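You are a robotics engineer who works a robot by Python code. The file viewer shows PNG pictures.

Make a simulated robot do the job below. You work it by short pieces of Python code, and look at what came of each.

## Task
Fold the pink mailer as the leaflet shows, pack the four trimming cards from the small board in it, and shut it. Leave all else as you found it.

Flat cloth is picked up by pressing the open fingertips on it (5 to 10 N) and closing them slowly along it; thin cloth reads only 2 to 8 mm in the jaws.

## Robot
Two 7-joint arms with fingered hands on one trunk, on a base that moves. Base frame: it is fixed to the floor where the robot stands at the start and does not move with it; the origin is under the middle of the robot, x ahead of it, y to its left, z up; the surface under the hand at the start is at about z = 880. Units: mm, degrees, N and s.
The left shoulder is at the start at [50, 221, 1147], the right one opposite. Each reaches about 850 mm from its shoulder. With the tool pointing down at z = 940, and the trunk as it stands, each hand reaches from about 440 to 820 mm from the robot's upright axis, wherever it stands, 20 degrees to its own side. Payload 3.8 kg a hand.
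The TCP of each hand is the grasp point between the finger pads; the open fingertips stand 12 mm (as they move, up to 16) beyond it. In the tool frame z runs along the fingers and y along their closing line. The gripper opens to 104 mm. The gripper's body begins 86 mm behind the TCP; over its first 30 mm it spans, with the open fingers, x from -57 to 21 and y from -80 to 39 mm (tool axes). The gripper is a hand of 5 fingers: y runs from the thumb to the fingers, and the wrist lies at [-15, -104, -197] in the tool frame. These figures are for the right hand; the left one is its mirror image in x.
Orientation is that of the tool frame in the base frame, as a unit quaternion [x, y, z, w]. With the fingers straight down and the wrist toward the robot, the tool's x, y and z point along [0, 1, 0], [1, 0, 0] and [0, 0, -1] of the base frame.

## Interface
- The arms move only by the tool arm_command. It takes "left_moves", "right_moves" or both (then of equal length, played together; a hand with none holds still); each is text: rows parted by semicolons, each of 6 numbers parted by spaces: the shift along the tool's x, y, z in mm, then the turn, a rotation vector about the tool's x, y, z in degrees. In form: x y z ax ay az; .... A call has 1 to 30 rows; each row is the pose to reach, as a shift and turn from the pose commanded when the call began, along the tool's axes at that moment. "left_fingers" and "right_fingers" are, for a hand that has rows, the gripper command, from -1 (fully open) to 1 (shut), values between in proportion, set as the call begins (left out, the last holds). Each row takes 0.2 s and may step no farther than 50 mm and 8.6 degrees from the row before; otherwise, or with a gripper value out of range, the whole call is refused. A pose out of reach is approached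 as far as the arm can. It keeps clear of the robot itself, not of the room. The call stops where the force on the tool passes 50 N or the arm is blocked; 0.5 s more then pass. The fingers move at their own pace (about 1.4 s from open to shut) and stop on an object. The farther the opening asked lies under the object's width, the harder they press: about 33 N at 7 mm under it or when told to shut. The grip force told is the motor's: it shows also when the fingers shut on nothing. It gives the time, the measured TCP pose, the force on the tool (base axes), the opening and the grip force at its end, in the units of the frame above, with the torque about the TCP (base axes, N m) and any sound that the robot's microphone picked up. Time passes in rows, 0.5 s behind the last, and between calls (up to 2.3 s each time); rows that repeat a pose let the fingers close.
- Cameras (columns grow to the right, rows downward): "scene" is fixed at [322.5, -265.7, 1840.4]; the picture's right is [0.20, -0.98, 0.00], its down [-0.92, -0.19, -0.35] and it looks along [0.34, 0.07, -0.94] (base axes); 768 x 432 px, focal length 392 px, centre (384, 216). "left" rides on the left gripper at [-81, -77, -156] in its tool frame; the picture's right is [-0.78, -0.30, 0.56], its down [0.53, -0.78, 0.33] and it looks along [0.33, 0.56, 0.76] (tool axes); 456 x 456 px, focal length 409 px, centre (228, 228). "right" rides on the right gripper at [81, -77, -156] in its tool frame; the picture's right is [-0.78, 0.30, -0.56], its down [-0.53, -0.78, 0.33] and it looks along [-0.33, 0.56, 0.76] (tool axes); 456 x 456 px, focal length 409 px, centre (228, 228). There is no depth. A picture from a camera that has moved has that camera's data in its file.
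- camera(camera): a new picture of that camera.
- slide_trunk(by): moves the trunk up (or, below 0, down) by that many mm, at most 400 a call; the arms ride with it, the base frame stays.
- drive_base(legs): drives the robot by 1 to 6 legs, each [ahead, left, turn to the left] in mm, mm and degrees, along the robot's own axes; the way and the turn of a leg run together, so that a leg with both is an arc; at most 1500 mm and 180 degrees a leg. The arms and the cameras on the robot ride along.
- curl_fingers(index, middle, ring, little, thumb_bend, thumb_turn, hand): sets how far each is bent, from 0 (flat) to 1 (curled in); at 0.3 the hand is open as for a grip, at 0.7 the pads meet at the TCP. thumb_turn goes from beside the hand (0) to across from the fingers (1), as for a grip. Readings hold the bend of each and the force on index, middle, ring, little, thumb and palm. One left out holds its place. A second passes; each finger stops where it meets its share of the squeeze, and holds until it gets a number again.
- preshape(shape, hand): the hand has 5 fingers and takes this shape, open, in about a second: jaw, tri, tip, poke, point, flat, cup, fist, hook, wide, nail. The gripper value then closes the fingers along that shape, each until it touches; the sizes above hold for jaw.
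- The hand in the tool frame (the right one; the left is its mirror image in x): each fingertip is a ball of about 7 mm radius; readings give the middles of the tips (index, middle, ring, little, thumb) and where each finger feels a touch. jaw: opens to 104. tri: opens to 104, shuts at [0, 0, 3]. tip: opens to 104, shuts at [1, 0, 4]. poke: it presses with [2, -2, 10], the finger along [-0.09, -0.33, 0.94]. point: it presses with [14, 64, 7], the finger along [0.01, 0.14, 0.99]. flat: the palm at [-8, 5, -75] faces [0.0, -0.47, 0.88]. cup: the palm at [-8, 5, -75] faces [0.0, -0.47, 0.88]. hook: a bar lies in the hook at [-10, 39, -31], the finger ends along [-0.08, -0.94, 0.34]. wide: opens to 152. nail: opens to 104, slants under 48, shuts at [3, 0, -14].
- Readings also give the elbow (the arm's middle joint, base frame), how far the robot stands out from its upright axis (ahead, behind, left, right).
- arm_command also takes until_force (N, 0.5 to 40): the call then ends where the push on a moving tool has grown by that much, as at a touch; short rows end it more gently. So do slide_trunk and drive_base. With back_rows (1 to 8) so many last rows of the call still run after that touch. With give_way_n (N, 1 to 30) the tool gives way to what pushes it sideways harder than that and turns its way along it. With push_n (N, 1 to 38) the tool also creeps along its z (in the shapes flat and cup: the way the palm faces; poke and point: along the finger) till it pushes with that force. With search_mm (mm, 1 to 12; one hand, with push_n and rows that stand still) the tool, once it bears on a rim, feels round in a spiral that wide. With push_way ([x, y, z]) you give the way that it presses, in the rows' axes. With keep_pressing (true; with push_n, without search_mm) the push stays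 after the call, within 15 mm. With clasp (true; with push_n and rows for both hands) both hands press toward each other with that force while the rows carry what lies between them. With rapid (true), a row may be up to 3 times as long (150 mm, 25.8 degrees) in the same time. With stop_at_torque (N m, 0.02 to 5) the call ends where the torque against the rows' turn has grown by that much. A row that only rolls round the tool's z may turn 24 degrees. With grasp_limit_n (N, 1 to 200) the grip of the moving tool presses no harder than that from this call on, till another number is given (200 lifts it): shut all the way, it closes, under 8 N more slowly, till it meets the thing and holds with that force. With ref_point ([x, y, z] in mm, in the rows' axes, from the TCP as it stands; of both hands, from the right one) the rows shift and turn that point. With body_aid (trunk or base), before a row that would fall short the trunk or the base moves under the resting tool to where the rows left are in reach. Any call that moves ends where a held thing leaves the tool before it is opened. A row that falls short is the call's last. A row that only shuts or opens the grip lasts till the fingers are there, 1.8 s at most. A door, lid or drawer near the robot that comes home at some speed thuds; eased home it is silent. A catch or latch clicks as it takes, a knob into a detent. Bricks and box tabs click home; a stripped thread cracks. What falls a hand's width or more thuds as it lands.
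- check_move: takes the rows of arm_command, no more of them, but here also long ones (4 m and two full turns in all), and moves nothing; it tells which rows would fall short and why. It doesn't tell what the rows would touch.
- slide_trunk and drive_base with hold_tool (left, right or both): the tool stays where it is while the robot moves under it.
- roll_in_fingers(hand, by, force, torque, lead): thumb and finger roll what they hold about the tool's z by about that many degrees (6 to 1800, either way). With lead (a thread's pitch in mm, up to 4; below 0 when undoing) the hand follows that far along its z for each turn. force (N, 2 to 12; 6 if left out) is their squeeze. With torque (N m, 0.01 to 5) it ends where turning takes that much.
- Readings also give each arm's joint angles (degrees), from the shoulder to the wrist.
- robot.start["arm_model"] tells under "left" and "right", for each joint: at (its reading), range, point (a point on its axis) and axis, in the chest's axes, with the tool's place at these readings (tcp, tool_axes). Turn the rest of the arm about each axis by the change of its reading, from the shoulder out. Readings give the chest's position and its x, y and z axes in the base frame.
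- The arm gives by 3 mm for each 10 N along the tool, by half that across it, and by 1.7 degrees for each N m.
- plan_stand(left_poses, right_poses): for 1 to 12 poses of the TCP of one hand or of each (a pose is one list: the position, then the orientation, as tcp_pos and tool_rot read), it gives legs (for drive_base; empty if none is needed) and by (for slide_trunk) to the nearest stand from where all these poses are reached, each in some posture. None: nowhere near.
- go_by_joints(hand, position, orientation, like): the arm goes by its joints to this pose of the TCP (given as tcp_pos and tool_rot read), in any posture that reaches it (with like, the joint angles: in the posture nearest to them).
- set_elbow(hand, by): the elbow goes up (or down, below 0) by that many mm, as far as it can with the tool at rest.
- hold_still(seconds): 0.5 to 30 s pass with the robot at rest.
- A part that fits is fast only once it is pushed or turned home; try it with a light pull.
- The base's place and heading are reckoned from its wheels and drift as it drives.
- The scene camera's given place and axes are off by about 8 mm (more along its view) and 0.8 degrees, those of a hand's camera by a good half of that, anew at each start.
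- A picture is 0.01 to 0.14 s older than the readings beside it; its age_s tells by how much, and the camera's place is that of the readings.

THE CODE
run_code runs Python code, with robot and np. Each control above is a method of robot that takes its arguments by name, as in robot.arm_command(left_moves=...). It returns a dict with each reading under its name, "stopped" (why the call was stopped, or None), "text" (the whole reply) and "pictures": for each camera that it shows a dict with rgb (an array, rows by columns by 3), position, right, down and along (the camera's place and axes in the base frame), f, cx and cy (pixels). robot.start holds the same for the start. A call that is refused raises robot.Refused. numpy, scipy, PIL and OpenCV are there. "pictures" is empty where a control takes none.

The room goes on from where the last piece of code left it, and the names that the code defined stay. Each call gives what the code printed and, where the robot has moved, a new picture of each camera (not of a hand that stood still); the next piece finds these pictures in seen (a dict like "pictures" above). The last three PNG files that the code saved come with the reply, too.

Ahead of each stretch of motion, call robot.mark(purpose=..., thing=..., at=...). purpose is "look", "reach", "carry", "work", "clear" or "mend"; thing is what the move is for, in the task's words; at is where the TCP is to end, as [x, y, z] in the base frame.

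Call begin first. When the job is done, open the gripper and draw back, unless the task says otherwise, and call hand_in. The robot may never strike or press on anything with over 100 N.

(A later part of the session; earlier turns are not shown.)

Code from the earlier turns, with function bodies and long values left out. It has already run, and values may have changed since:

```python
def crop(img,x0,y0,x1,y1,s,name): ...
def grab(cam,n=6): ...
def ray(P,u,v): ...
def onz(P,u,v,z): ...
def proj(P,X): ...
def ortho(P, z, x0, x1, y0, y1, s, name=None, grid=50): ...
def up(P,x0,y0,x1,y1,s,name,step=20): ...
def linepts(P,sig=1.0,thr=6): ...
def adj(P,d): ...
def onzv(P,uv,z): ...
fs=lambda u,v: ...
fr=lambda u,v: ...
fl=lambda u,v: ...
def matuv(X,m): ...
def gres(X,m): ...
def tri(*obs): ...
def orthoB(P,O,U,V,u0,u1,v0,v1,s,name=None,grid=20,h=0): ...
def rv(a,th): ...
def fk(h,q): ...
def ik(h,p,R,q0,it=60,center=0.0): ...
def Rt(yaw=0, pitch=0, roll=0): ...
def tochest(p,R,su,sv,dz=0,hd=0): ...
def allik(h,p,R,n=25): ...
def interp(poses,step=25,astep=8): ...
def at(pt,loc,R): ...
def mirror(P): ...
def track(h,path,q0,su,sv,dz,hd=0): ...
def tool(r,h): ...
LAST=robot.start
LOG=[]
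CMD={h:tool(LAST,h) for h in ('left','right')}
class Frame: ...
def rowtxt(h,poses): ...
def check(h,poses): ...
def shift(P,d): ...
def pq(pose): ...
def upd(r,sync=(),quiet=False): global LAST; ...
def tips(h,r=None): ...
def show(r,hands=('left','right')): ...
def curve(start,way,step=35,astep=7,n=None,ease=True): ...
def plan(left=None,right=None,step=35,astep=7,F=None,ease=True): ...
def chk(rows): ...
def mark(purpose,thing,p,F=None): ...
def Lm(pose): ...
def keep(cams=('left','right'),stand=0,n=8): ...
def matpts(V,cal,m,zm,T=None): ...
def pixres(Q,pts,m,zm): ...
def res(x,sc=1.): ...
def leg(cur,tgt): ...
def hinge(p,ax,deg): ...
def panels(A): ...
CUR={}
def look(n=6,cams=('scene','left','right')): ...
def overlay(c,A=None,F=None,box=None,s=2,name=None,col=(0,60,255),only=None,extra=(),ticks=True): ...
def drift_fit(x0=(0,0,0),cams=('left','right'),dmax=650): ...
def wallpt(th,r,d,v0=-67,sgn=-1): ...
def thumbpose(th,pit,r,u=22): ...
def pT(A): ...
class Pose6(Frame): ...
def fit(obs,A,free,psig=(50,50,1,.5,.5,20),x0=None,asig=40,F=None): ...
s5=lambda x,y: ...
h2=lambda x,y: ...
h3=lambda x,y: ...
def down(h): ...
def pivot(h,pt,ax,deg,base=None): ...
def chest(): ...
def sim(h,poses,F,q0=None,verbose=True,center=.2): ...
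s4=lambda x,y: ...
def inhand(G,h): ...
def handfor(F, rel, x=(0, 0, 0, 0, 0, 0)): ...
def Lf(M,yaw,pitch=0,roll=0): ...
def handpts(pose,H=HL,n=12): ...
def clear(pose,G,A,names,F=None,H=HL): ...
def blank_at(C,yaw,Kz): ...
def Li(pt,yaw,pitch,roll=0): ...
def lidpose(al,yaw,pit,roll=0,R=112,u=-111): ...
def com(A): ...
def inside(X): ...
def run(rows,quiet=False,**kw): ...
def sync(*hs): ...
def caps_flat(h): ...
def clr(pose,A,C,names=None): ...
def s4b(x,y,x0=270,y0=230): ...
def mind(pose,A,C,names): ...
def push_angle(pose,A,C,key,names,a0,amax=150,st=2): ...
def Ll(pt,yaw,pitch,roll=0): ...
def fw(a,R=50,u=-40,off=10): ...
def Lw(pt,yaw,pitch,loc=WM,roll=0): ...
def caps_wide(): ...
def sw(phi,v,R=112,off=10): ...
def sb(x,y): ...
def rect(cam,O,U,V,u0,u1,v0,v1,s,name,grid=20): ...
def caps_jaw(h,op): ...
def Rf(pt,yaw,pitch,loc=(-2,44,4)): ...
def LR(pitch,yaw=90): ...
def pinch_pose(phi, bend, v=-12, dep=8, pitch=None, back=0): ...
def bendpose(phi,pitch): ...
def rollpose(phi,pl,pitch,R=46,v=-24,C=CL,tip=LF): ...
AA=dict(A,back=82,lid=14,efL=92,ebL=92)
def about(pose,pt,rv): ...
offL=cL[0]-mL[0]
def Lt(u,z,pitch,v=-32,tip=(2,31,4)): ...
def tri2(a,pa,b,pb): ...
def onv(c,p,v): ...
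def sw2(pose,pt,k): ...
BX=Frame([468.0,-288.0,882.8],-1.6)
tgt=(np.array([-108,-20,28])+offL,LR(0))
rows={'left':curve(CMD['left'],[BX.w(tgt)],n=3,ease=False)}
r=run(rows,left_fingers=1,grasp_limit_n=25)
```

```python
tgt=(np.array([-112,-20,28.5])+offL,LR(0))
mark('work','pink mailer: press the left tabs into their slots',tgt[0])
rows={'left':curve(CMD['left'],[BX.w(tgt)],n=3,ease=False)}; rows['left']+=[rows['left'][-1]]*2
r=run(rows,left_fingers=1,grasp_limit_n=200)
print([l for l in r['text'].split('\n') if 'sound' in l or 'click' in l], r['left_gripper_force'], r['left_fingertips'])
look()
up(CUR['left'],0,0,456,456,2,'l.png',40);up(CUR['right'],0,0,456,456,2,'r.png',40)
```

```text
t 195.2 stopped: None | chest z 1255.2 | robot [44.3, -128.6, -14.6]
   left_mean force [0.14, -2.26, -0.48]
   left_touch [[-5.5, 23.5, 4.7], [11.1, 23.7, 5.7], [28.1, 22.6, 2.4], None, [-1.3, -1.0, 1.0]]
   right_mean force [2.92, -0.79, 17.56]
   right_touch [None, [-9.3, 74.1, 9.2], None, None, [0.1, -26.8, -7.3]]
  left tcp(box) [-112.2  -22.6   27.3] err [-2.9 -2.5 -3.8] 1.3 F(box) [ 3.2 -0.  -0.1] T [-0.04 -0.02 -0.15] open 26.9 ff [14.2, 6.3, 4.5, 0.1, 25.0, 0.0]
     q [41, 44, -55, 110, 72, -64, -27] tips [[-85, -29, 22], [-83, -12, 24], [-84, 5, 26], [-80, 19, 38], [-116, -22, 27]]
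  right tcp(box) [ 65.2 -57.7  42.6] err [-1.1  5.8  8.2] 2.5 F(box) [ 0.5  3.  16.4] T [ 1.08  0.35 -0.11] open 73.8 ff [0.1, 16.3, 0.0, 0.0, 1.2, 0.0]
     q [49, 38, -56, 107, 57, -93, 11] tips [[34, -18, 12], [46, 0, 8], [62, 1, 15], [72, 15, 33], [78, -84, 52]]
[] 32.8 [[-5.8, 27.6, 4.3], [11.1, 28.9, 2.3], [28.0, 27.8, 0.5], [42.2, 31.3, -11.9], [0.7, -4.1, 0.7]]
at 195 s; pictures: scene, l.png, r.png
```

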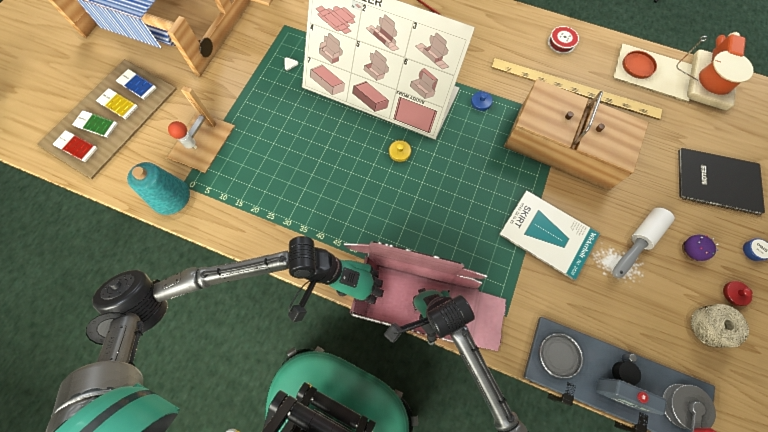

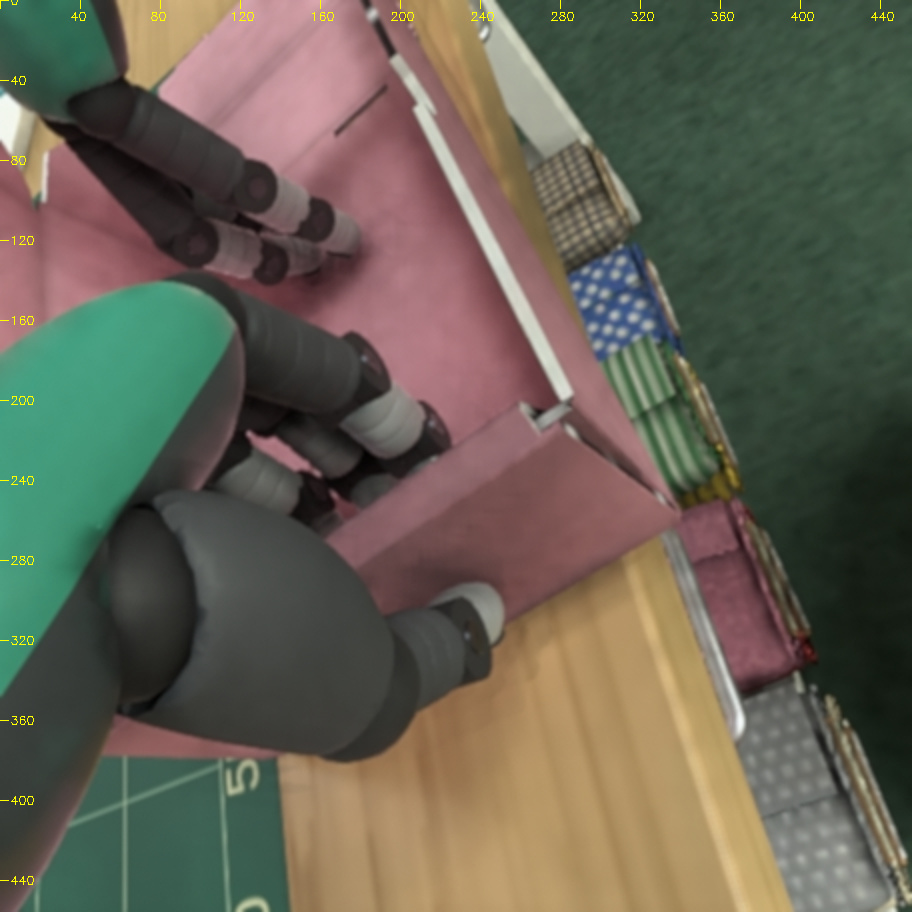

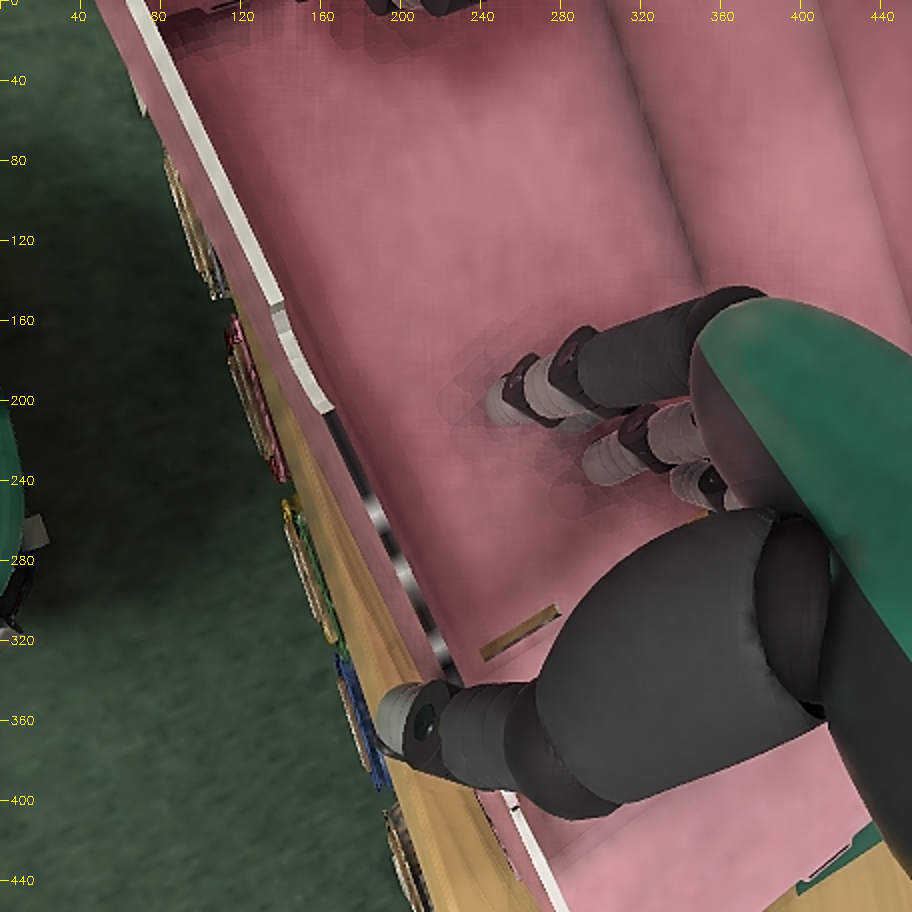

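```python
look(12)
up(CUR['left'],245,180,305,240,15,'l.png',5);up(CUR['right'],60,0,220,60,6,'r.png',10); up(CUR['scene'],335,235,405,335,9,'s.png',10)
print(LAST['text'][:900])
```

```text
time_s: 195.2
left_tcp_pos: [448.5, -175.2, 910.1]
left_tool_rot: [1.0, -0.017, 0.0, -0.011]
left_wrist_force: [-0.1, -3.2, -0.1]
left_mean force: [0.14, -2.26, -0.48]
left_wrist_torque: [-0.02, 0.04, -0.15]
left_opening: 26.9
left_gripper_force: 32.8
left_shape: wide
left_bend: [0.54, 0.54, 0.55, 0.54, 0.74, 1.0]
left_finger forces: [14.2, 6.3, 4.5, 0.1, 25.0, 0.0]
left_fingertips: [[-5.8, 27.6, 4.3], [11.1, 28.9, 2.3], [28.0, 27.8, 0.5], [42.2, 31.3, -11.9], [0.7, -4.1, 0.7]]
left_touch: [[-5.5, 23.5, 4.7], [11.1, 23.7, 5.7], [28.1, 22.6, 2.4], -, [-1.3, -1.0, 1.0]]
left_joint angles: [41.4, 44.0, -54.6, 110.2, 71.7, -64.4, -27.1]
left_elbow: [320.7, 218.5, 1087.1]
right_tcp_pos: [408.5, -351.6, 925.4]
right_tool_rot: [0.491, 0.837, -0.21, -0.122]
right_wrist_force: [3.0, -0.6, 16.4]
right_mean force: [2.92, -0.79, 17.56]
right_wrist_torque: [0.32, -1.09, -0.11]
right_opening: 73.8
rig
at 195 s; pictures: l.png, r.png, s.png
```

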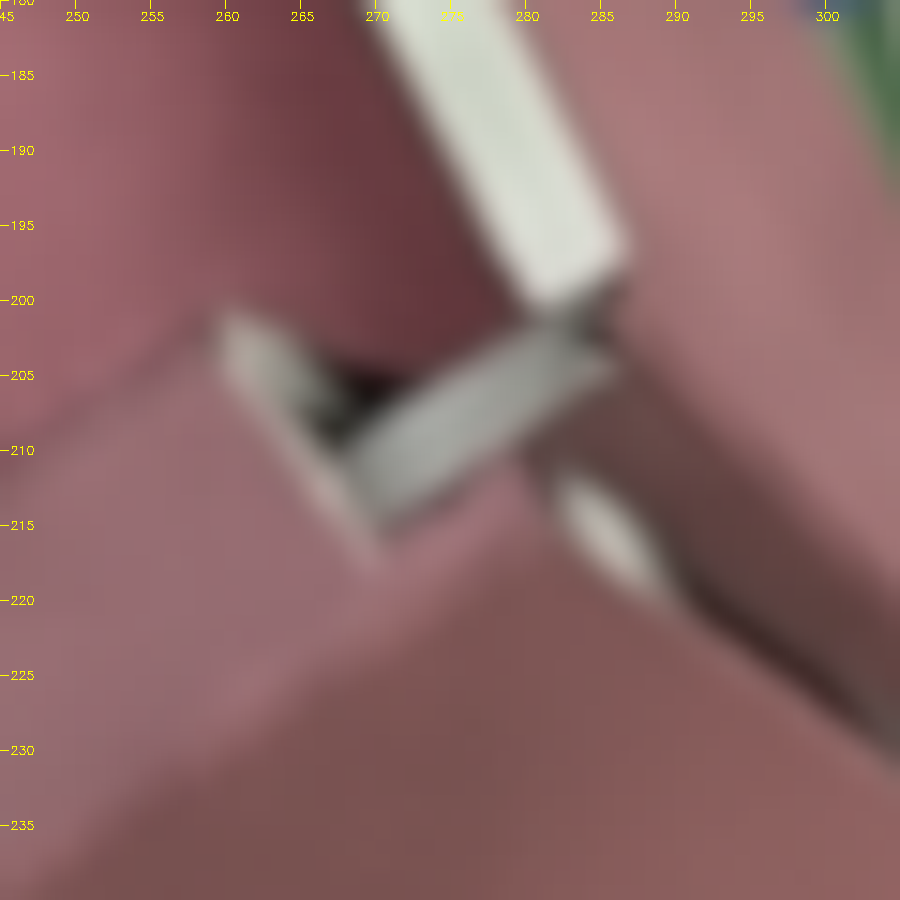

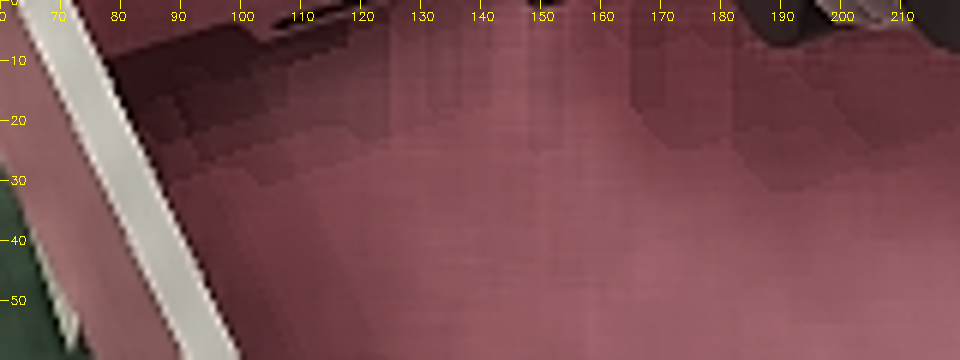

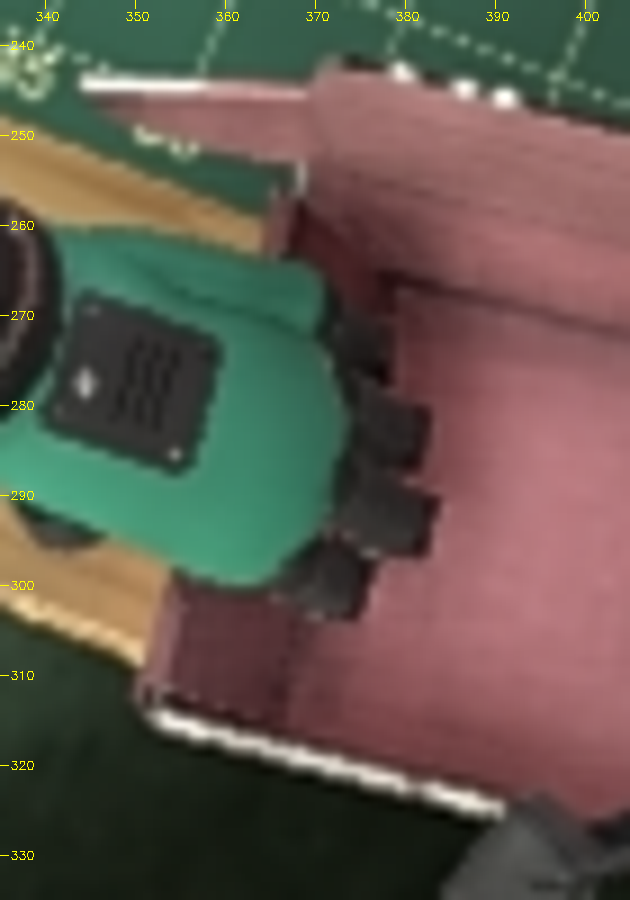

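```python
P=CUR['right']
for pix,v in (((103,5.5),-45),((100,1),-47),((79,9),-60)):
    X=onv(P,pix,v) if False else None
    d=BX.R.T@ray(P,*pix); o=BX.inv(P['position'])
    print(pix,[ (o+d*(z-o[2])/d[2]).round(1) for z in (0,3,6)])
print(proj(P,BX.p(np.array([[-99.5,-49,0],[-99.5,-22,0],[-90,-45,0],[-95,-45,0]]))))
P=CUR['left']
for pix,v in (((259,203),-64.5),((270.5,217.5),-64.5),((281,215),-68.5),((279,210.5),-68.5),((281,200.5),-67.5),((286,204.5),-67.5),((270,215),-64.5),((341,255),-68.5)):
    d=BX.R.T@ray(P,*pix); o=BX.inv(P['position'])
    print(pix,[ (o+d*(z-o[2])/d[2]).round(1) for z in (0,60,64,68)])
```

```text
(103, 5.5) [array([-83.9, -42.4,   0. ]), array([-82.9, -43.2,   3. ]), array([-81.8, -44. ,   6. ])]
(100, 1) [array([-86.2, -42.8,   0. ]), array([-85.1, -43.6,   3. ]), array([-84. , -44.4,   6. ])]
(79, 9) [array([-85.6, -53.9,   0. ]), array([-84.5, -54.5,   3. ]), array([-83.4, -55.2,   6. ])]
[[ 74.74 -23.51]
 [126.79 -38.4 ]
 [ 92.16  -5.6 ]
 [ 87.22 -16.17]]
(259, 203) [array([-55.2, -45.3,   0. ]), array([-98.5, -63.6,  60. ]), array([-101.4,  -64.9,   64. ]), array([-104.3,  -66.1,   68. ])]
(270.5, 217.5) [array([-67.5, -47.7,   0. ]), array([-106.8,  -65.2,   60. ]), array([-109.4,  -66.4,   64. ]), array([-112.1,  -67.6,   68. ])]
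(281, 215) [array([-70. , -53.5,   0. ]), array([-108.5,  -69.1,   60. ]), array([-111. ,  -70.2,   64. ]), array([-113.6,  -71.2,   68. ])]
(279, 210.5) [array([-66.9, -53.6,   0. ]), array([-106.4,  -69.2,   60. ]), array([-109. ,  -70.2,   64. ]), array([-111.7,  -71.3,   68. ])]
(281, 200.5) [array([-62.3, -57.1,   0. ]), array([-103.3,  -71.5,   60. ]), array([-106. ,  -72.5,   64. ]), array([-108.8,  -73.5,   68. ])]
(286, 204.5) [array([-66.3, -58.6,   0. ]), array([-106. ,  -72.5,   60. ]), array([-108.6,  -73.4,   64. ]), array([-111.3,  -74.4,   68. ])]
(270, 215) [array([-66., -48.,   0.]), array([-105.8,  -65.5,   60. ]), array([-108.4,  -66.6,   64. ]), array([-111.1,  -67.8,   68. ])]
(341, 255) [array([-107.3,  -70.7,    0. ]), array([-133.4,  -80.6,   60. ]), array([-135.2,  -81.3,   64. ]), array([-136.9,  -81.9,   68. ])]
at 195 s; pictures: none, as the robot has not moved
```

```python
c=BX.invp(CMD['left']); pt=np.array([-116,-22,27.])+offL
way=[about(c,pt,[0,-a,0]) for a in (2.5,5,7.5,10)]
for w in way[-1:]: print(w[0], w[0]+w[1]@np.array([0,28,4]), w[1][:,2])
mark('work','pink mailer: press the left tabs into their slots',way[-1][0])
rows={'left':[BX.w(w) for w in way]}; rows['left']+=[rows['left'][-1]]*2
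r=run(rows)
print([l for l in r['text'].split('\n') if 'sound' in l or 'click' in l], r['left_gripper_force'], r['left_fingertips'])
look()
up(CUR['left'],0,0,456,456,2,'l.png',40);up(CUR['right'],0,0,456,456,2,'r.png',40)
```

```text
[-109.6   -20.16   31.75] [-81.33 -20.16  32.67] [ 0.17 -0.   -0.98]
t 196.5 stopped: None | chest z 1255.2 | robot [44.3, -128.6, -14.6]
   left_mean force [-1.33, -1.62, -0.46]
   left_touch [[-5.9, 23.5, 5.3], [11.4, 23.5, 4.5], [27.2, 23.3, 1.5], None, [-1.5, 0.9, 0.4]]
   right_mean force [2.87, -1.11, 17.38]
   right_touch [None, [-9.8, 72.7, 8.6], None, None, [0.0, -27.1, -6.4]]
  left tcp(box) [-113.   -22.6   27.4] err [-3.4 -2.4 -4.3] 1.6 F(box) [ 1.1 -1.8 -0.4] T [-0.01  0.19 -0.2 ] open 26.9 ff [11.7, 5.6, 4.8, 0.0, 24.5, 0.0]
     q [35, 48, -50, 111, 79, -55, -35] tips [[-85, -28, 27], [-85, -12, 28], [-86, 4, 32], [-86, 19, 43], [-117, -23, 26]]
  right tcp(box) [ 65.1 -57.6  42.7] err [-1.2  5.9  8.3] 2.5 F(box) [ 1.1  3.4 17. ] T [ 1.09  0.4  -0.11] open 73.9 ff [0.0, 16.6, 0.0, 0.0, 1.3, 0.0]
     q [49, 38, -56, 107, 57, -93, 11] tips [[34, -17, 12], [46, 0, 8], [62, 1, 15], [72, 15, 33], [78, -84, 53]]
[] 33.0 [[-5.8, 27.6, 4.3], [10.9, 27.5, 3.3], [26.9, 27.7, -0.8], [41.9, 28.6, -12.0], [-0.9, -3.9, 0.5]]
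at 197 s; pictures: scene, left, l.png, r.png
```

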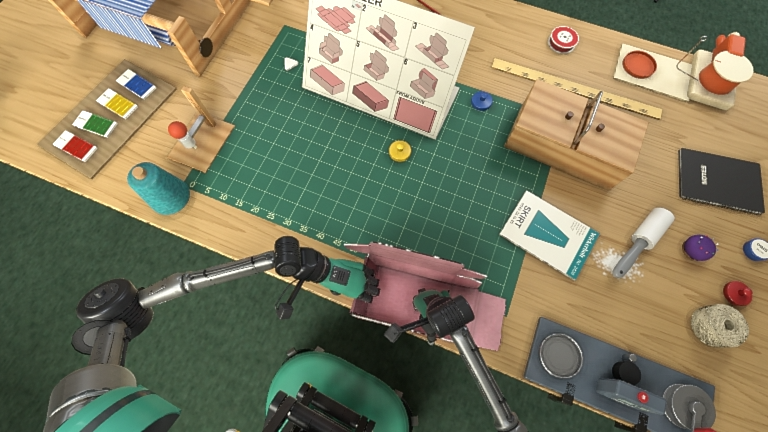

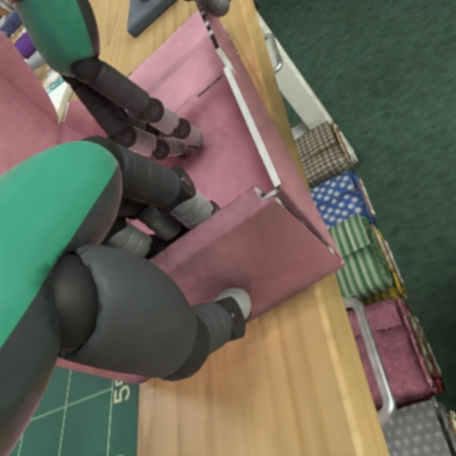

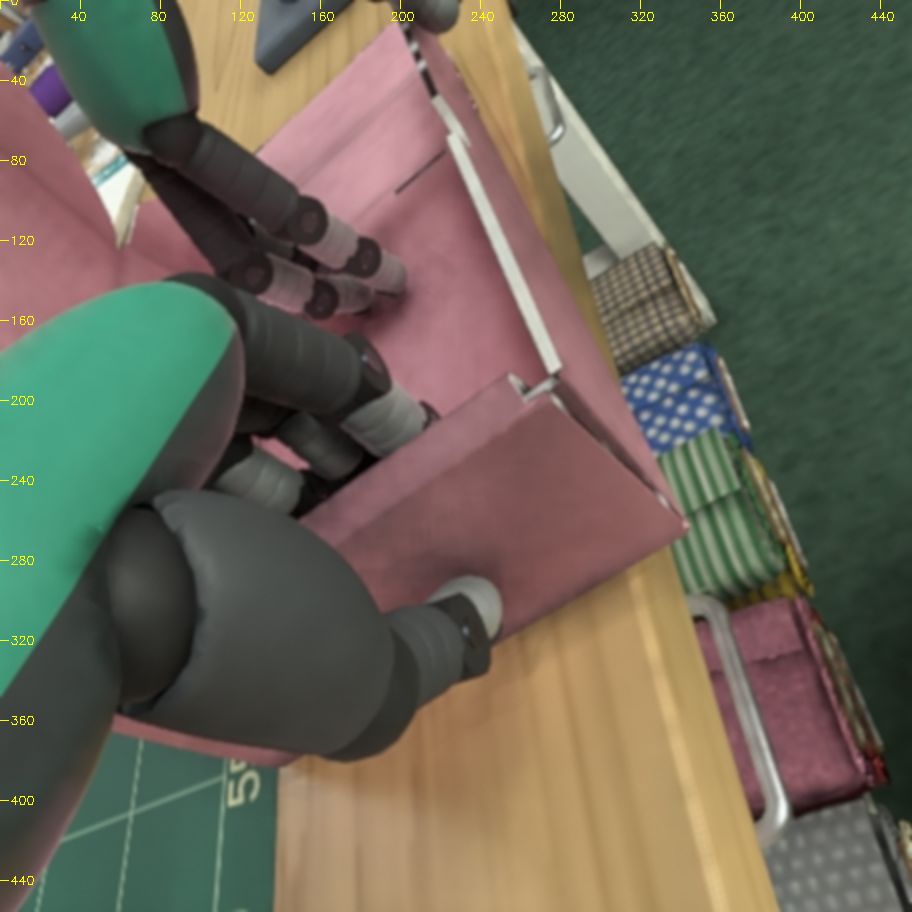

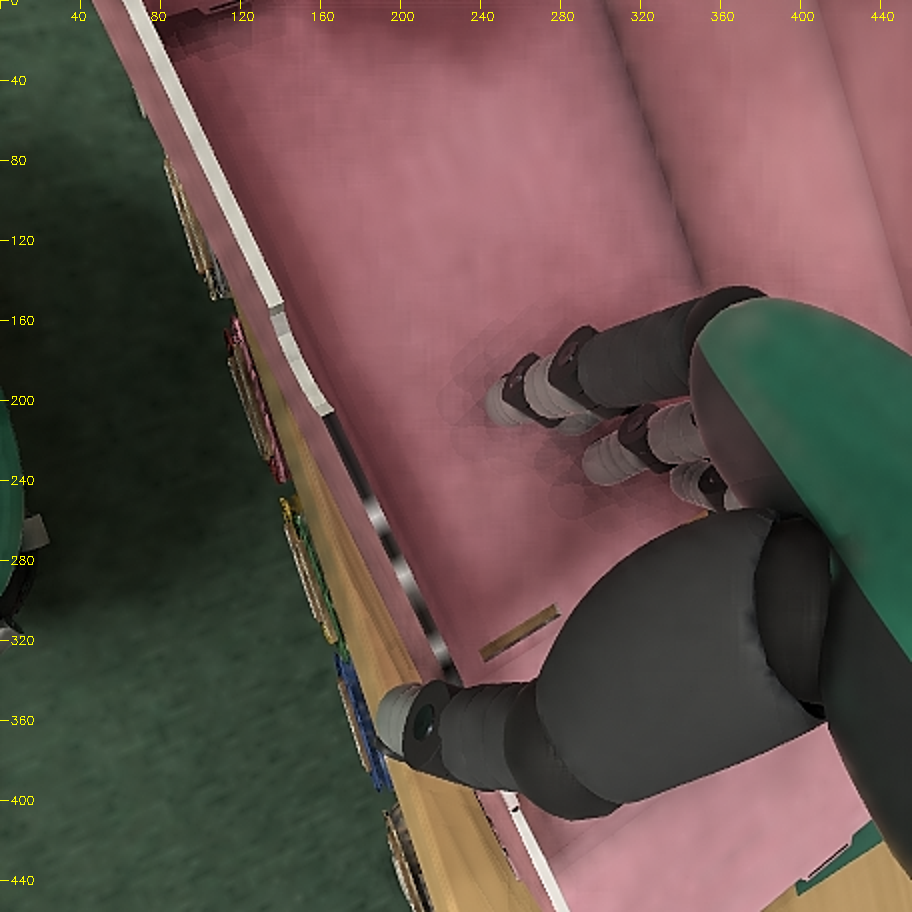

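```python
Pold=P
look(12)
up(CUR['left'],240,165,300,225,15,'l.png',5); up(CUR['scene'],335,235,405,335,9,'s.png',10); up(CUR['left'],20,330,160,400,6,'l2.png',10)
```

```text
at 197 s; pictures: l.png, s.png, l2.png
```

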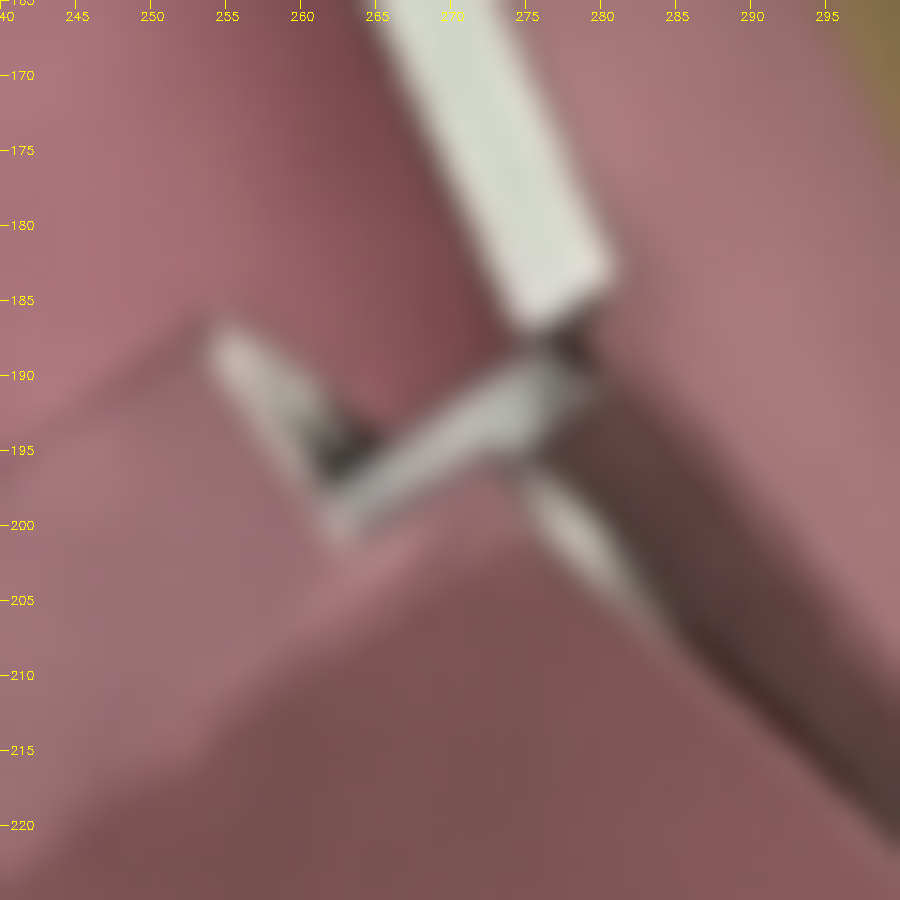

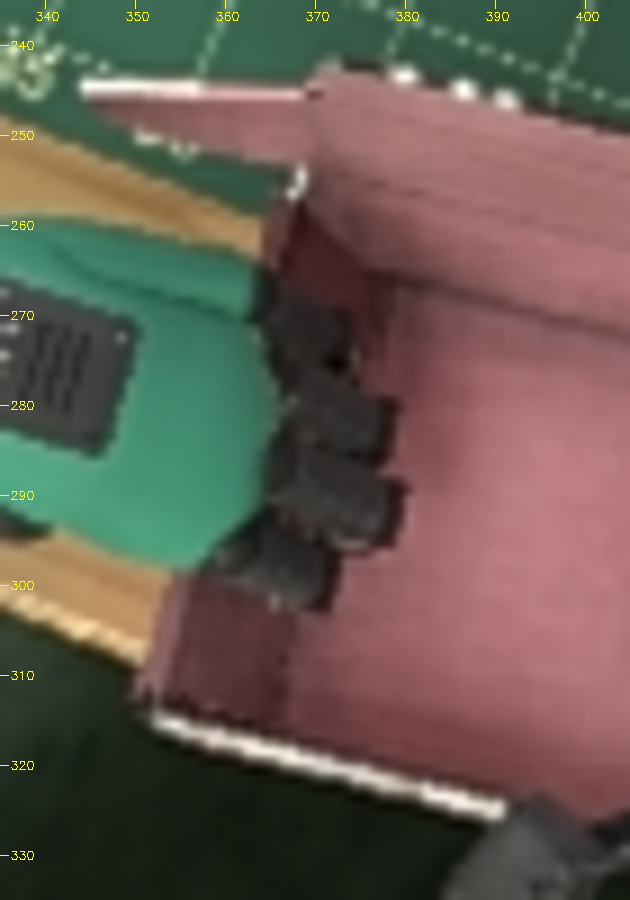

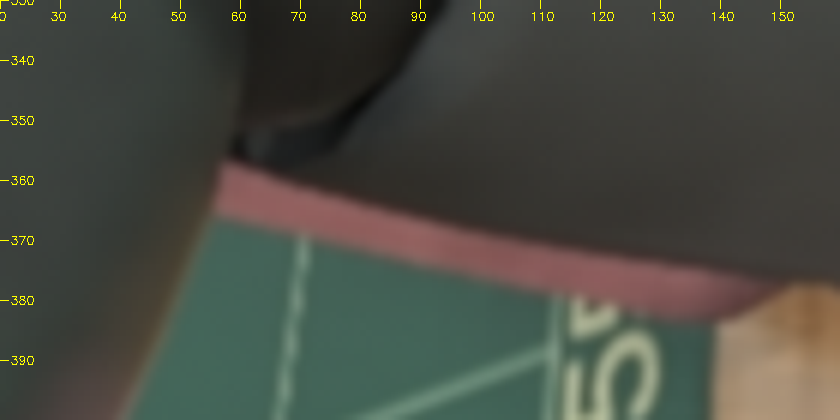

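```python
seenb=set()
for r in LOG:
    for h in ('left','right'):
        if h+'_bend' in r and sum(r[h+'_finger forces'])<1:
            k=(h,r[h+'_shape'],round(r[h+'_bend'][1],1),round(r[h+'_bend'][4],1))
            if k not in seenb:
                seenb.add(k); print(h,r[h+'_shape'],r.get(h+'_opening'),r[h+'_bend'],np.round(r[h+'_fingertips']).astype(int).tolist())
```

```text
left jaw 103.8 [0.3, 0.3, 0.3, 0.3, 0.3, 0.97] [[-6, 58, 3], [11, 60, 4], [28, 60, 0], [43, 57, -19], [0, -59, 2]]
right jaw 103.5 [0.3, 0.3, 0.3, 0.3, 0.3, 0.97] [[6, 58, 3], [-10, 59, 4], [-28, 59, 0], [-43, 56, -19], [0, -60, 3]]
left flat 0.1 [0.03, 0.04, 0.06, 0.08, 0.33, 0.06] [[-11, 91, -18], [10, 101, -15], [31, 91, -17], [54, 69, -30], [-47, 53, -44]]
left flat 0.1 [0.02, 0.0, 0.0, 0.02, 0.7, 0.0] [[-12, 94, -20], [10, 107, -20], [32, 98, -24], [54, 73, -34], [-40, 58, -46]]
left fingers 51.0 [0.0, 0.0, 0.0, 0.02, 0.97, 0.0] [[-13, 96, -24], [11, 106, -19], [32, 98, -24], [54, 74, -33], [-40, 44, -53]]
right jaw 78.2 [0.39, 0.39, 0.39, 0.4, 0.4, 0.99] [[6, 47, 4], [-11, 47, 4], [-27, 47, 0], [-43, 49, -14], [1, -49, 3]]
left wide 126.9 [0.13, 0.14, 0.1, 0.0, 0.02, 0.92] [[-7, 82, -14], [11, 87, -13], [29, 86, -19], [48, 78, -37], [-5, -78, -9]]
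left wide 50.1 [0.51, 0.51, 0.5, 0.5, 0.51, 1.0] [[-7, 32, 4], [11, 32, 4], [29, 33, 1], [43, 35, -12], [-1, -33, 3]]
left wide 32.2 [0.57, 0.57, 0.57, 0.56, 0.58, 1.0] [[-6, 24, 4], [11, 24, 5], [28, 26, -1], [43, 27, -12], [0, -25, 3]]
at 197 s; pictures: none, as the robot has not moved
```

```python
AA.update(front=88,back=82,lid=12,sideL=90,topL=55,innL=110)
overlay('scene',AA,BX,(410,240,520,365),7,'s.png'); up(CUR['scene'],410,240,520,365,7,'s2.png',10); up(CUR['left'],0,0,240,200,4,'l.png',20)
```

```text
at 197 s; pictures: s.png, s2.png, l.png
```

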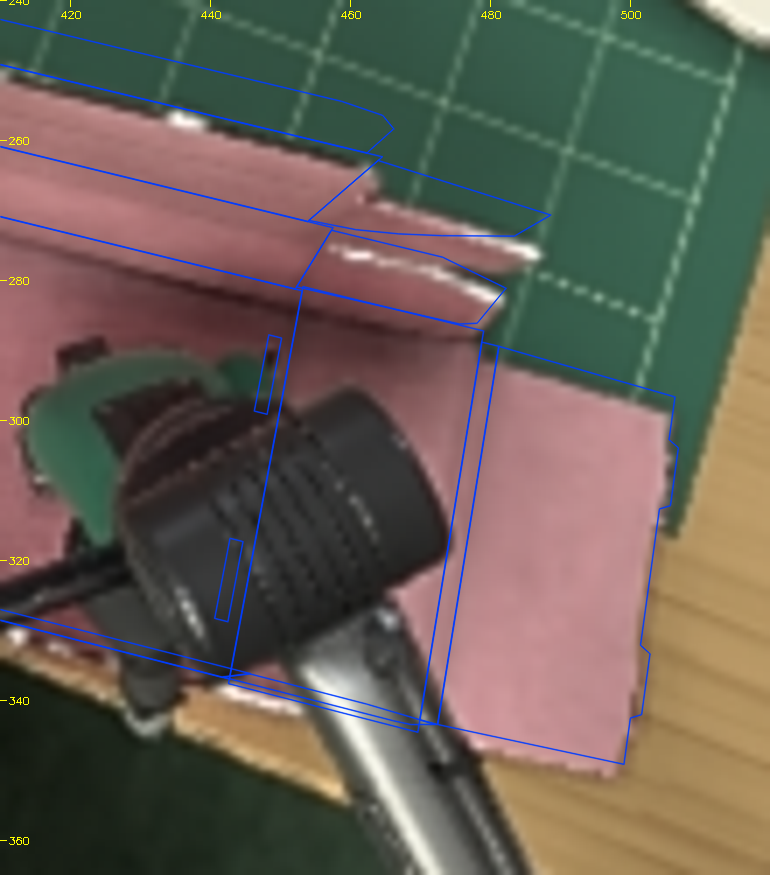

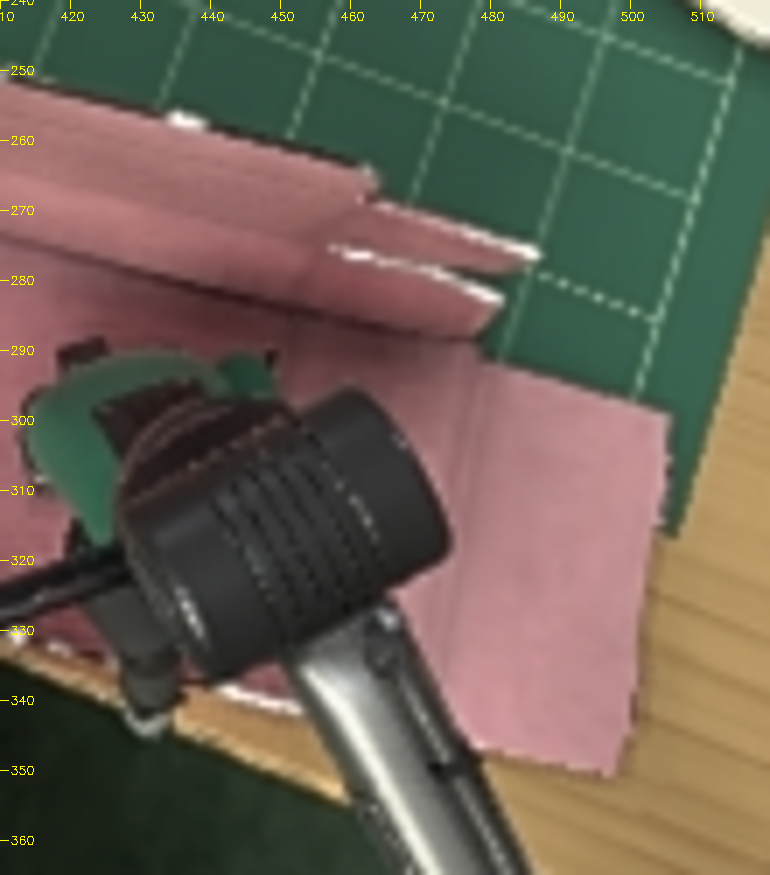

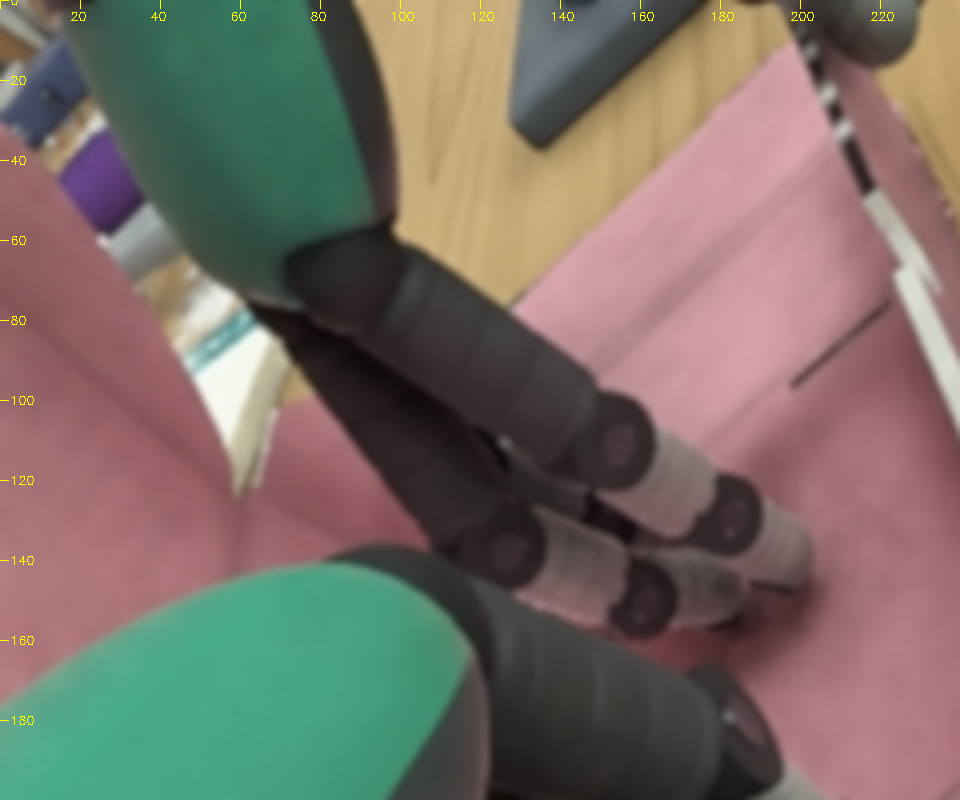

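```python
print(proj(CUR['scene'],tips('right')).round(1))
print(proj(CUR['left'],tips('right')).round(1))
print(proj(CUR['right'],tips('right')).round(1))
obs=[('scene',(487,276.5),'wingR',(151.5,236)),('scene',(463.5,269.3),'wingR',(97,254)),('scene',(344,244.3),'wingL',(-151.5,236)),('scene',(369.5,245.5),'wingL',(-97,254)),
('scene',(457,275),'back',(105.5,128)),('scene',(481.7,283),'ebR',(168,112)),('scene',(477,288.3),'ebR',(163,69.5)),('scene',(506,299),'innR',(240,62)),('scene',(497.5,350.7),'innR',(240,-62)),
('scene',(352,314.5),'front',(-105.5,-130)),('scene',(391,325),'front',(-10,-130)),('scene',(441,338.3),'front',(105.5,-130)),('scene',(400,271.7),'floor',(-100,67),(100,67)),('scene',(440,280.3),'floor',(-100,67),(100,67)),
('scene',(436.5,257.2),'tuck',(-70,318),(70,318)),('scene',(380,243.5),'tuck',(-70,318),(70,318))]
G,B=fit(obs,AA,['front','back','lid','wingL','wingR','ebR'],psig=(50,50,.3,.2,.2,20))
overlay('scene',B,G,(330,225,520,365),5,'s.png')
```

```text
[[416.8 307.6]
 [422.9 301.8]
 [430.1 302.8]
 [436.4 296.7]
 [431.3 340.1]]
[[195.1 140.9]
 [179.5 149.5]
 [170.  132.7]
 [138.4 122.6]
 [219.6   7.7]]
[[249.9 202.2]
 [279.9 207.3]
 [297.6 233.2]
 [343.4 239.9]
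 [199.6 363.5]]
pose [-1.  -4.1 -0.1  0.   0.2 -0.4] {'front': '87.2±1.0', 'back': '82.1±1.0', 'lid': '15.2±1.2', 'wingL': '9.0±1.1', 'wingR': '0.7±1.1', 'ebR': '-1.8±0.9'} res [ 1.5  0.3 -1.6 -1.2 -0.9 -0.1 -0.9 -0.5 -0.4  0.   0.2  0.3 -4.8 -0.5 -0.5  0.3  1.4  2.4 -1.3 -1.   5.6  0.4  9.1  1.2  3.8  0.1 -0.8  0.2]
at 197 s; pictures: s.png
```

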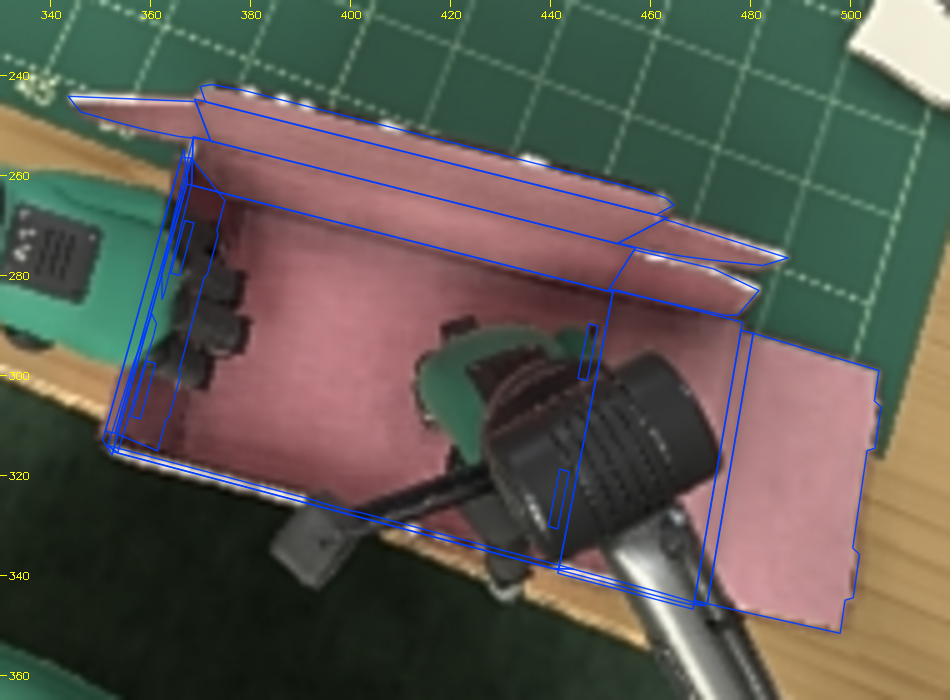

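```python
AA.update(front=82,back=82,lid=15,wingL=9,wingR=1,ebR=-2,sideL=90,topL=55,innL=108)
def caps_b(h,bi,bm,br,bl,bt):
    s=-1 if h=='left' else 1
    bb=[0,.13,.3,.41,.7]
    K={'i':(6,8,[96,82,58.5,45,7],[-24,-13,3,4,4]),'m':(-11,-10,[106,88,59,45,7],[-19,-13,4,4,4]),'r':(-28,-28,[98,83,60,46,8],[-24,-17,0,0,0]),'l':(-45,-45,[78,68,57,47,10],[-37,-28,-19,-14,-12])}
    C={}
    for k,b in zip('imrl',(bi,bm,br,bl)):
        x,xb,Y,Zz=K[k]; t=np.array([x,np.interp(b,bb,Y),np.interp(b,bb,Zz)]); B0=np.array([xb,28 if k!='l' else 18,-68 if k!='l' else -72.]); dd=t-B0; nn=np.array([0,dd[2],-dd[1]]); nn/=np.linalg.norm(nn)
        bow=np.interp(b,bb,[0,7,12,16,28])*(0.6 if k=='l' else 1)
        C[k]=(np.array([t,B0+dd*.76+nn*bow*.7,B0+dd*.48+nn*bow,B0]),[7,8,9,10])
    I=lambda a:np.interp(bt,[0,.3,.7],a)
    C['t']=(np.array([(I([5,0,0]),I([-79,-60,-8]),I([-9,3,3])),(2,I([-66,-58,-20]),I([-30,-17,-11])),(2,I([-48,-47,-34]),I([-52,-56,-46]))]),[7,8.5,10])
    C['e']=(np.array([(0,I([-42,-39,-28]),I([-70,-69,-62])),(0,-26,-88)]),[16,15])
    C['p']=(np.array([(5,5,-92),(-40,5,-92.)]),[17,17]); C['b']=(np.array([(8,24,-80),(6,10,-110),(0,-30,-135.)]),[14,18,24])
    return {k:(np.array(p,float)*[s,1,1],r) for k,(p,r) in C.items()}
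R=Rt(-3,-3,30); 
def RP(pt,R,loc): return (np.array(pt,float)-R@np.array(loc,float),R)
Hq=RP((122,-86,54),R,(5,-79,-9))   # thumb tip reference
names=['front','back','lid','wingR','efR','ebR','sideR']
for nm,dv,bi,A in (('entry',0,0,AA),('entry',0,.1,AA),('sq',6,.17,{**AA,'front':90,'back':90})):
    q=(Hq[0]+[0,dv,0],R); C=caps_b('right',bi,0,0,0,0)
    print(nm,q[0].round(),{k:(q[0]+R@C[k][0][0]).round().tolist() for k in 'imrlt'}); print('   ',clr(q,A,C,names))
sim('right',[(Hq[0]+[0,0,25],R),Hq],BX)
```

```text
entry [126.  -8.  40.] {'i': [138.0, 89.0, 58.0], 'm': [151.0, 98.0, 45.0], 'r': [167.0, 88.0, 41.0], 'l': [187.0, 68.0, 45.0], 't': [122.0, -86.0, 54.0]}
    {'i': '-2 ebR@0.4', 'm': '-4 ebR@0.9', 'r': '-4 ebR@0.5', 'l': '14 ebR@0.0', 't': '-5 efR@0.4', 'e': '38 efR@0.0', 'p': '53 wingR@0.0', 'b': '37 wingR@0.0'}
entry [126.  -8.  40.] {'i': [133.0, 78.0, 52.0], 'm': [151.0, 98.0, 45.0], 'r': [167.0, 88.0, 41.0], 'l': [187.0, 68.0, 45.0], 't': [122.0, -86.0, 54.0]}
    {'i': '-7 ebR@0.1', 'm': '-4 ebR@0.9', 'r': '-4 ebR@0.5', 'l': '14 ebR@0.0', 't': '-5 efR@0.4', 'e': '38 efR@0.0', 'p': '53 wingR@0.0', 'b': '37 wingR@0.0'}
sq [126.  -2.  40.] {'i': [129.0, 75.0, 47.0], 'm': [151.0, 104.0, 45.0], 'r': [167.0, 94.0, 41.0], 'l': [187.0, 74.0, 45.0], 't': [122.0, -80.0, 54.0]}
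    {'i': '-8 ebR@0.8', 'm': '2 ebR@1.4', 'r': '1 ebR@1.0', 'l': '13 ebR@0.0', 't': '-4 efR@0.5', 'e': '36 efR@0.0', 'p': '30 wingR@0.0', 'b': '15 wingR@0.0'}
  e0 m34 [34, 63, -45, 110, 73, -45, 35] reach 405 elbow [ 341. -419.  254.]
  e0 m36 [32, 62, -46, 108, 72, -43, 33] reach 415 elbow [ 337. -419.  245.]
at 197 s; pictures: none, as the robot has not moved
```

```python
A9={**AA,'front':90,'back':90}; Af={**AA,'front':90}
for roll,pitch,yaw,tu in ((15,-2,-5,118),(20,-1,-5,118),(20,1,-7,116),(25,1,-5,118)):
    R=Rt(yaw,pitch,roll); q=RP((tu,-83,54),R,(5,-79,-9)); print('roll',roll,pitch,yaw,q[0].round())
    for nm,bi,A in (('entry',0,Af),('half',.1,Af),('sq',.15,A9)):
        C=caps_b('right',bi,0,0,0,0)
        print('  ',nm,(q[0]+R@C['i'][0][0]).round(),'ears',{k:v.split()[0] for k,v in clr(q,A,C,['efR','ebR','front']).items() if k in 'imrt'},'wing',{k:v.split()[0] for k,v in clr(q,A,C,['wingR','lid']).items() if k in 'impb'})
```

```text
roll 15 -2 -5 [127.  -5.  41.]
   entry [136.  91.  63.] ears {'i': '3', 'm': '3', 'r': '7', 't': '-0'} wing {'i': '4', 'm': '19', 'p': '48', 'b': '33'}
   half [133.  81.  55.] ears {'i': '-7', 'm': '3', 'r': '7', 't': '-0'} wing {'i': '7', 'm': '19', 'p': '48', 'b': '33'}
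   sq [131.  75.  51.] ears {'i': '-8', 'm': '6', 'r': '9', 't': '-0'} wing {'i': '0', 'm': '14', 'p': '28', 'b': '15'}
roll 20 -1 -5 [126.  -5.  42.]
   entry [137.  91.  65.] ears {'i': '5', 'm': '4', 'r': '7', 't': '-0'} wing {'i': '5', 'm': '21', 'p': '50', 'b': '35'}
   half [134.  81.  58.] ears {'i': '-6', 'm': '4', 'r': '7', 't': '-0'} wing {'i': '7', 'm': '21', 'p': '50', 'b': '35'}
   sq [132.  75.  54.] ears {'i': '-7', 'm': '7', 'r': '9', 't': '-0'} wing {'i': '2', 'm': '17', 'p': '30', 'b': '17'}
roll 20 1 -7 [127.  -5.  45.]
   entry [141.  90.  71.] ears {'i': '9', 'm': '10', 'r': '12', 't': '0'} wing {'i': '5', 'm': '21', 'p': '53', 'b': '38'}
   half [137.  80.  63.] ears {'i': '-2', 'm': '10', 'r': '12', 't': '0'} wing {'i': '7', 'm': '21', 'p': '53', 'b': '38'}
   sq [135.  74.  59.] ears {'i': '-5', 'm': '12', 'r': '14', 't': '0'} wing {'i': '2', 'm': '17', 'p': '33', 'b': '19'}
roll 25 1 -5 [126.  -4.  45.]
   entry [139.  91.  71.] ears {'i': '9', 'm': '7', 'r': '9', 't': '-0'} wing {'i': '5', 'm': '21', 'p': '53', 'b': '37'}
   half [134.  80.  63.] ears {'i': '-2', 'm': '7', 'r': '9', 't': '-0'} wing {'i': '7', 'm': '21', 'p': '53', 'b': '37'}
   sq [132.  75.  59.] ears {'i': '-4', 'm': '10', 'r': '11', 't': '-0'} wing {'i': '2', 'm': '18', 'p': '34', 'b': '19'}
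at 197 s; pictures: none, as the robot has not moved
```

```python
c=BX.invp(CMD['right']); m=BX.invp(tool(LAST,'right')); print(c[0],m[0])
wA=[(np.array([69,-60,70.]),Rt(28,-27,-3)),(np.array([80,-62,98.]),Rt(18,-14,4)),(np.array([105,-55,98.]),Rt(5,-2,12))]
rows=plan(right=wA,step=25,astep=6)
allp=['front','back','lid','tuck','wingR','efR','ebR','sideR']
for p in rows['right']:
    q=BX.invp(p); d,o=mind(q,AA,caps_b('right',.3,.3,.3,.3,.3),allp); print(q[0].round(),d,[(k,v) for k,v in o.items() if float(v.split()[0])<10])
q=wA[-1]; print(clr(q,AA,caps_b('right',0,0,0,0,0),allp))
TH=(5,-79,-9)
wB=[RP((122,-118,66),Rt(-3,3,17),TH),RP((122,-96,55),Rt(-5,4,18),TH),RP((122,-85,54),Rt(-5,2,18),TH),RP((122,-83,54),Rt(-5,-2,18),TH)]
for q in curve(wA[-1],wB,8,3):
    th=q[0]+q[1]@np.array(TH); fr=np.interp(th[1],[-92,-83],[82,90]) if th[2]<62 else 82
    d,o=mind(q,{**AA,'front':fr},caps_b('right',0,0,0,0,0),allp); print(th.round(),d,[(k,v) for k,v in o.items() if float(v.split()[0])<8])
chk(rows)
```

```text
[ 66.35 -63.55  34.42] [ 65.13 -57.6   42.7 ]
[ 67. -62.  45.] 24.0 []
[ 69. -60.  68.] 35.0 []
[ 72. -60.  83.] 46.0 []
[ 74. -61.  92.] 50.0 []
[ 77. -62.  97.] 52.0 []
[ 81. -62.  98.] 53.0 []
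[ 87. -61.  98.] 52.0 []
[ 93. -59.  98.] 49.0 []
[101. -56.  98.] 45.0 []
[105. -55.  98.] 44.0 []
{'i': '20 lid@0.0', 'm': '10 wingR@0.0', 'r': '16 wingR@0.0', 'l': '32 wingR@0.0', 't': '66 front@0.0', 'e': '92 front@0.0', 'p': '88 wingR@1.0', 'b': '75 wingR@0.0'}
[ 110. -134.  107.] 11.0 []
[ 113. -133.   99.] 11.0 []
[ 116. -132.   91.] 10.0 []
[ 118. -129.   84.] 8.0 []
[ 120. -126.   77.] 9.0 []
[ 122. -121.   70.] 12.0 []
[ 122. -116.   64.] 8.0 []
[ 122. -109.   60.] 4.0 [('i', '4 wingR@0.0')]
[ 122. -101.   57.] 4.0 [('i', '4 wingR@0.2')]
[122. -94.  54.] 3.0 [('i', '3 wingR@0.6'), ('t', '3 efR@0.5')]
[122. -86.  54.] 1.0 [('i', '3 wingR@1.1'), ('t', '1 efR@0.5')]
[122. -83.  54.] -0.0 [('i', '6 ebR@0.2'), ('m', '7 ebR@0.8'), ('t', '-0 efR@0.6')]
[122. -83.  54.] -0.0 [('i', '3 ebR@0.4'), ('m', '4 ebR@0.8'), ('r', '7 ebR@0.2'), ('t', '-0 efR@0.6')]
10 rows: every row is in reach
at 197 s; pictures: scene
```

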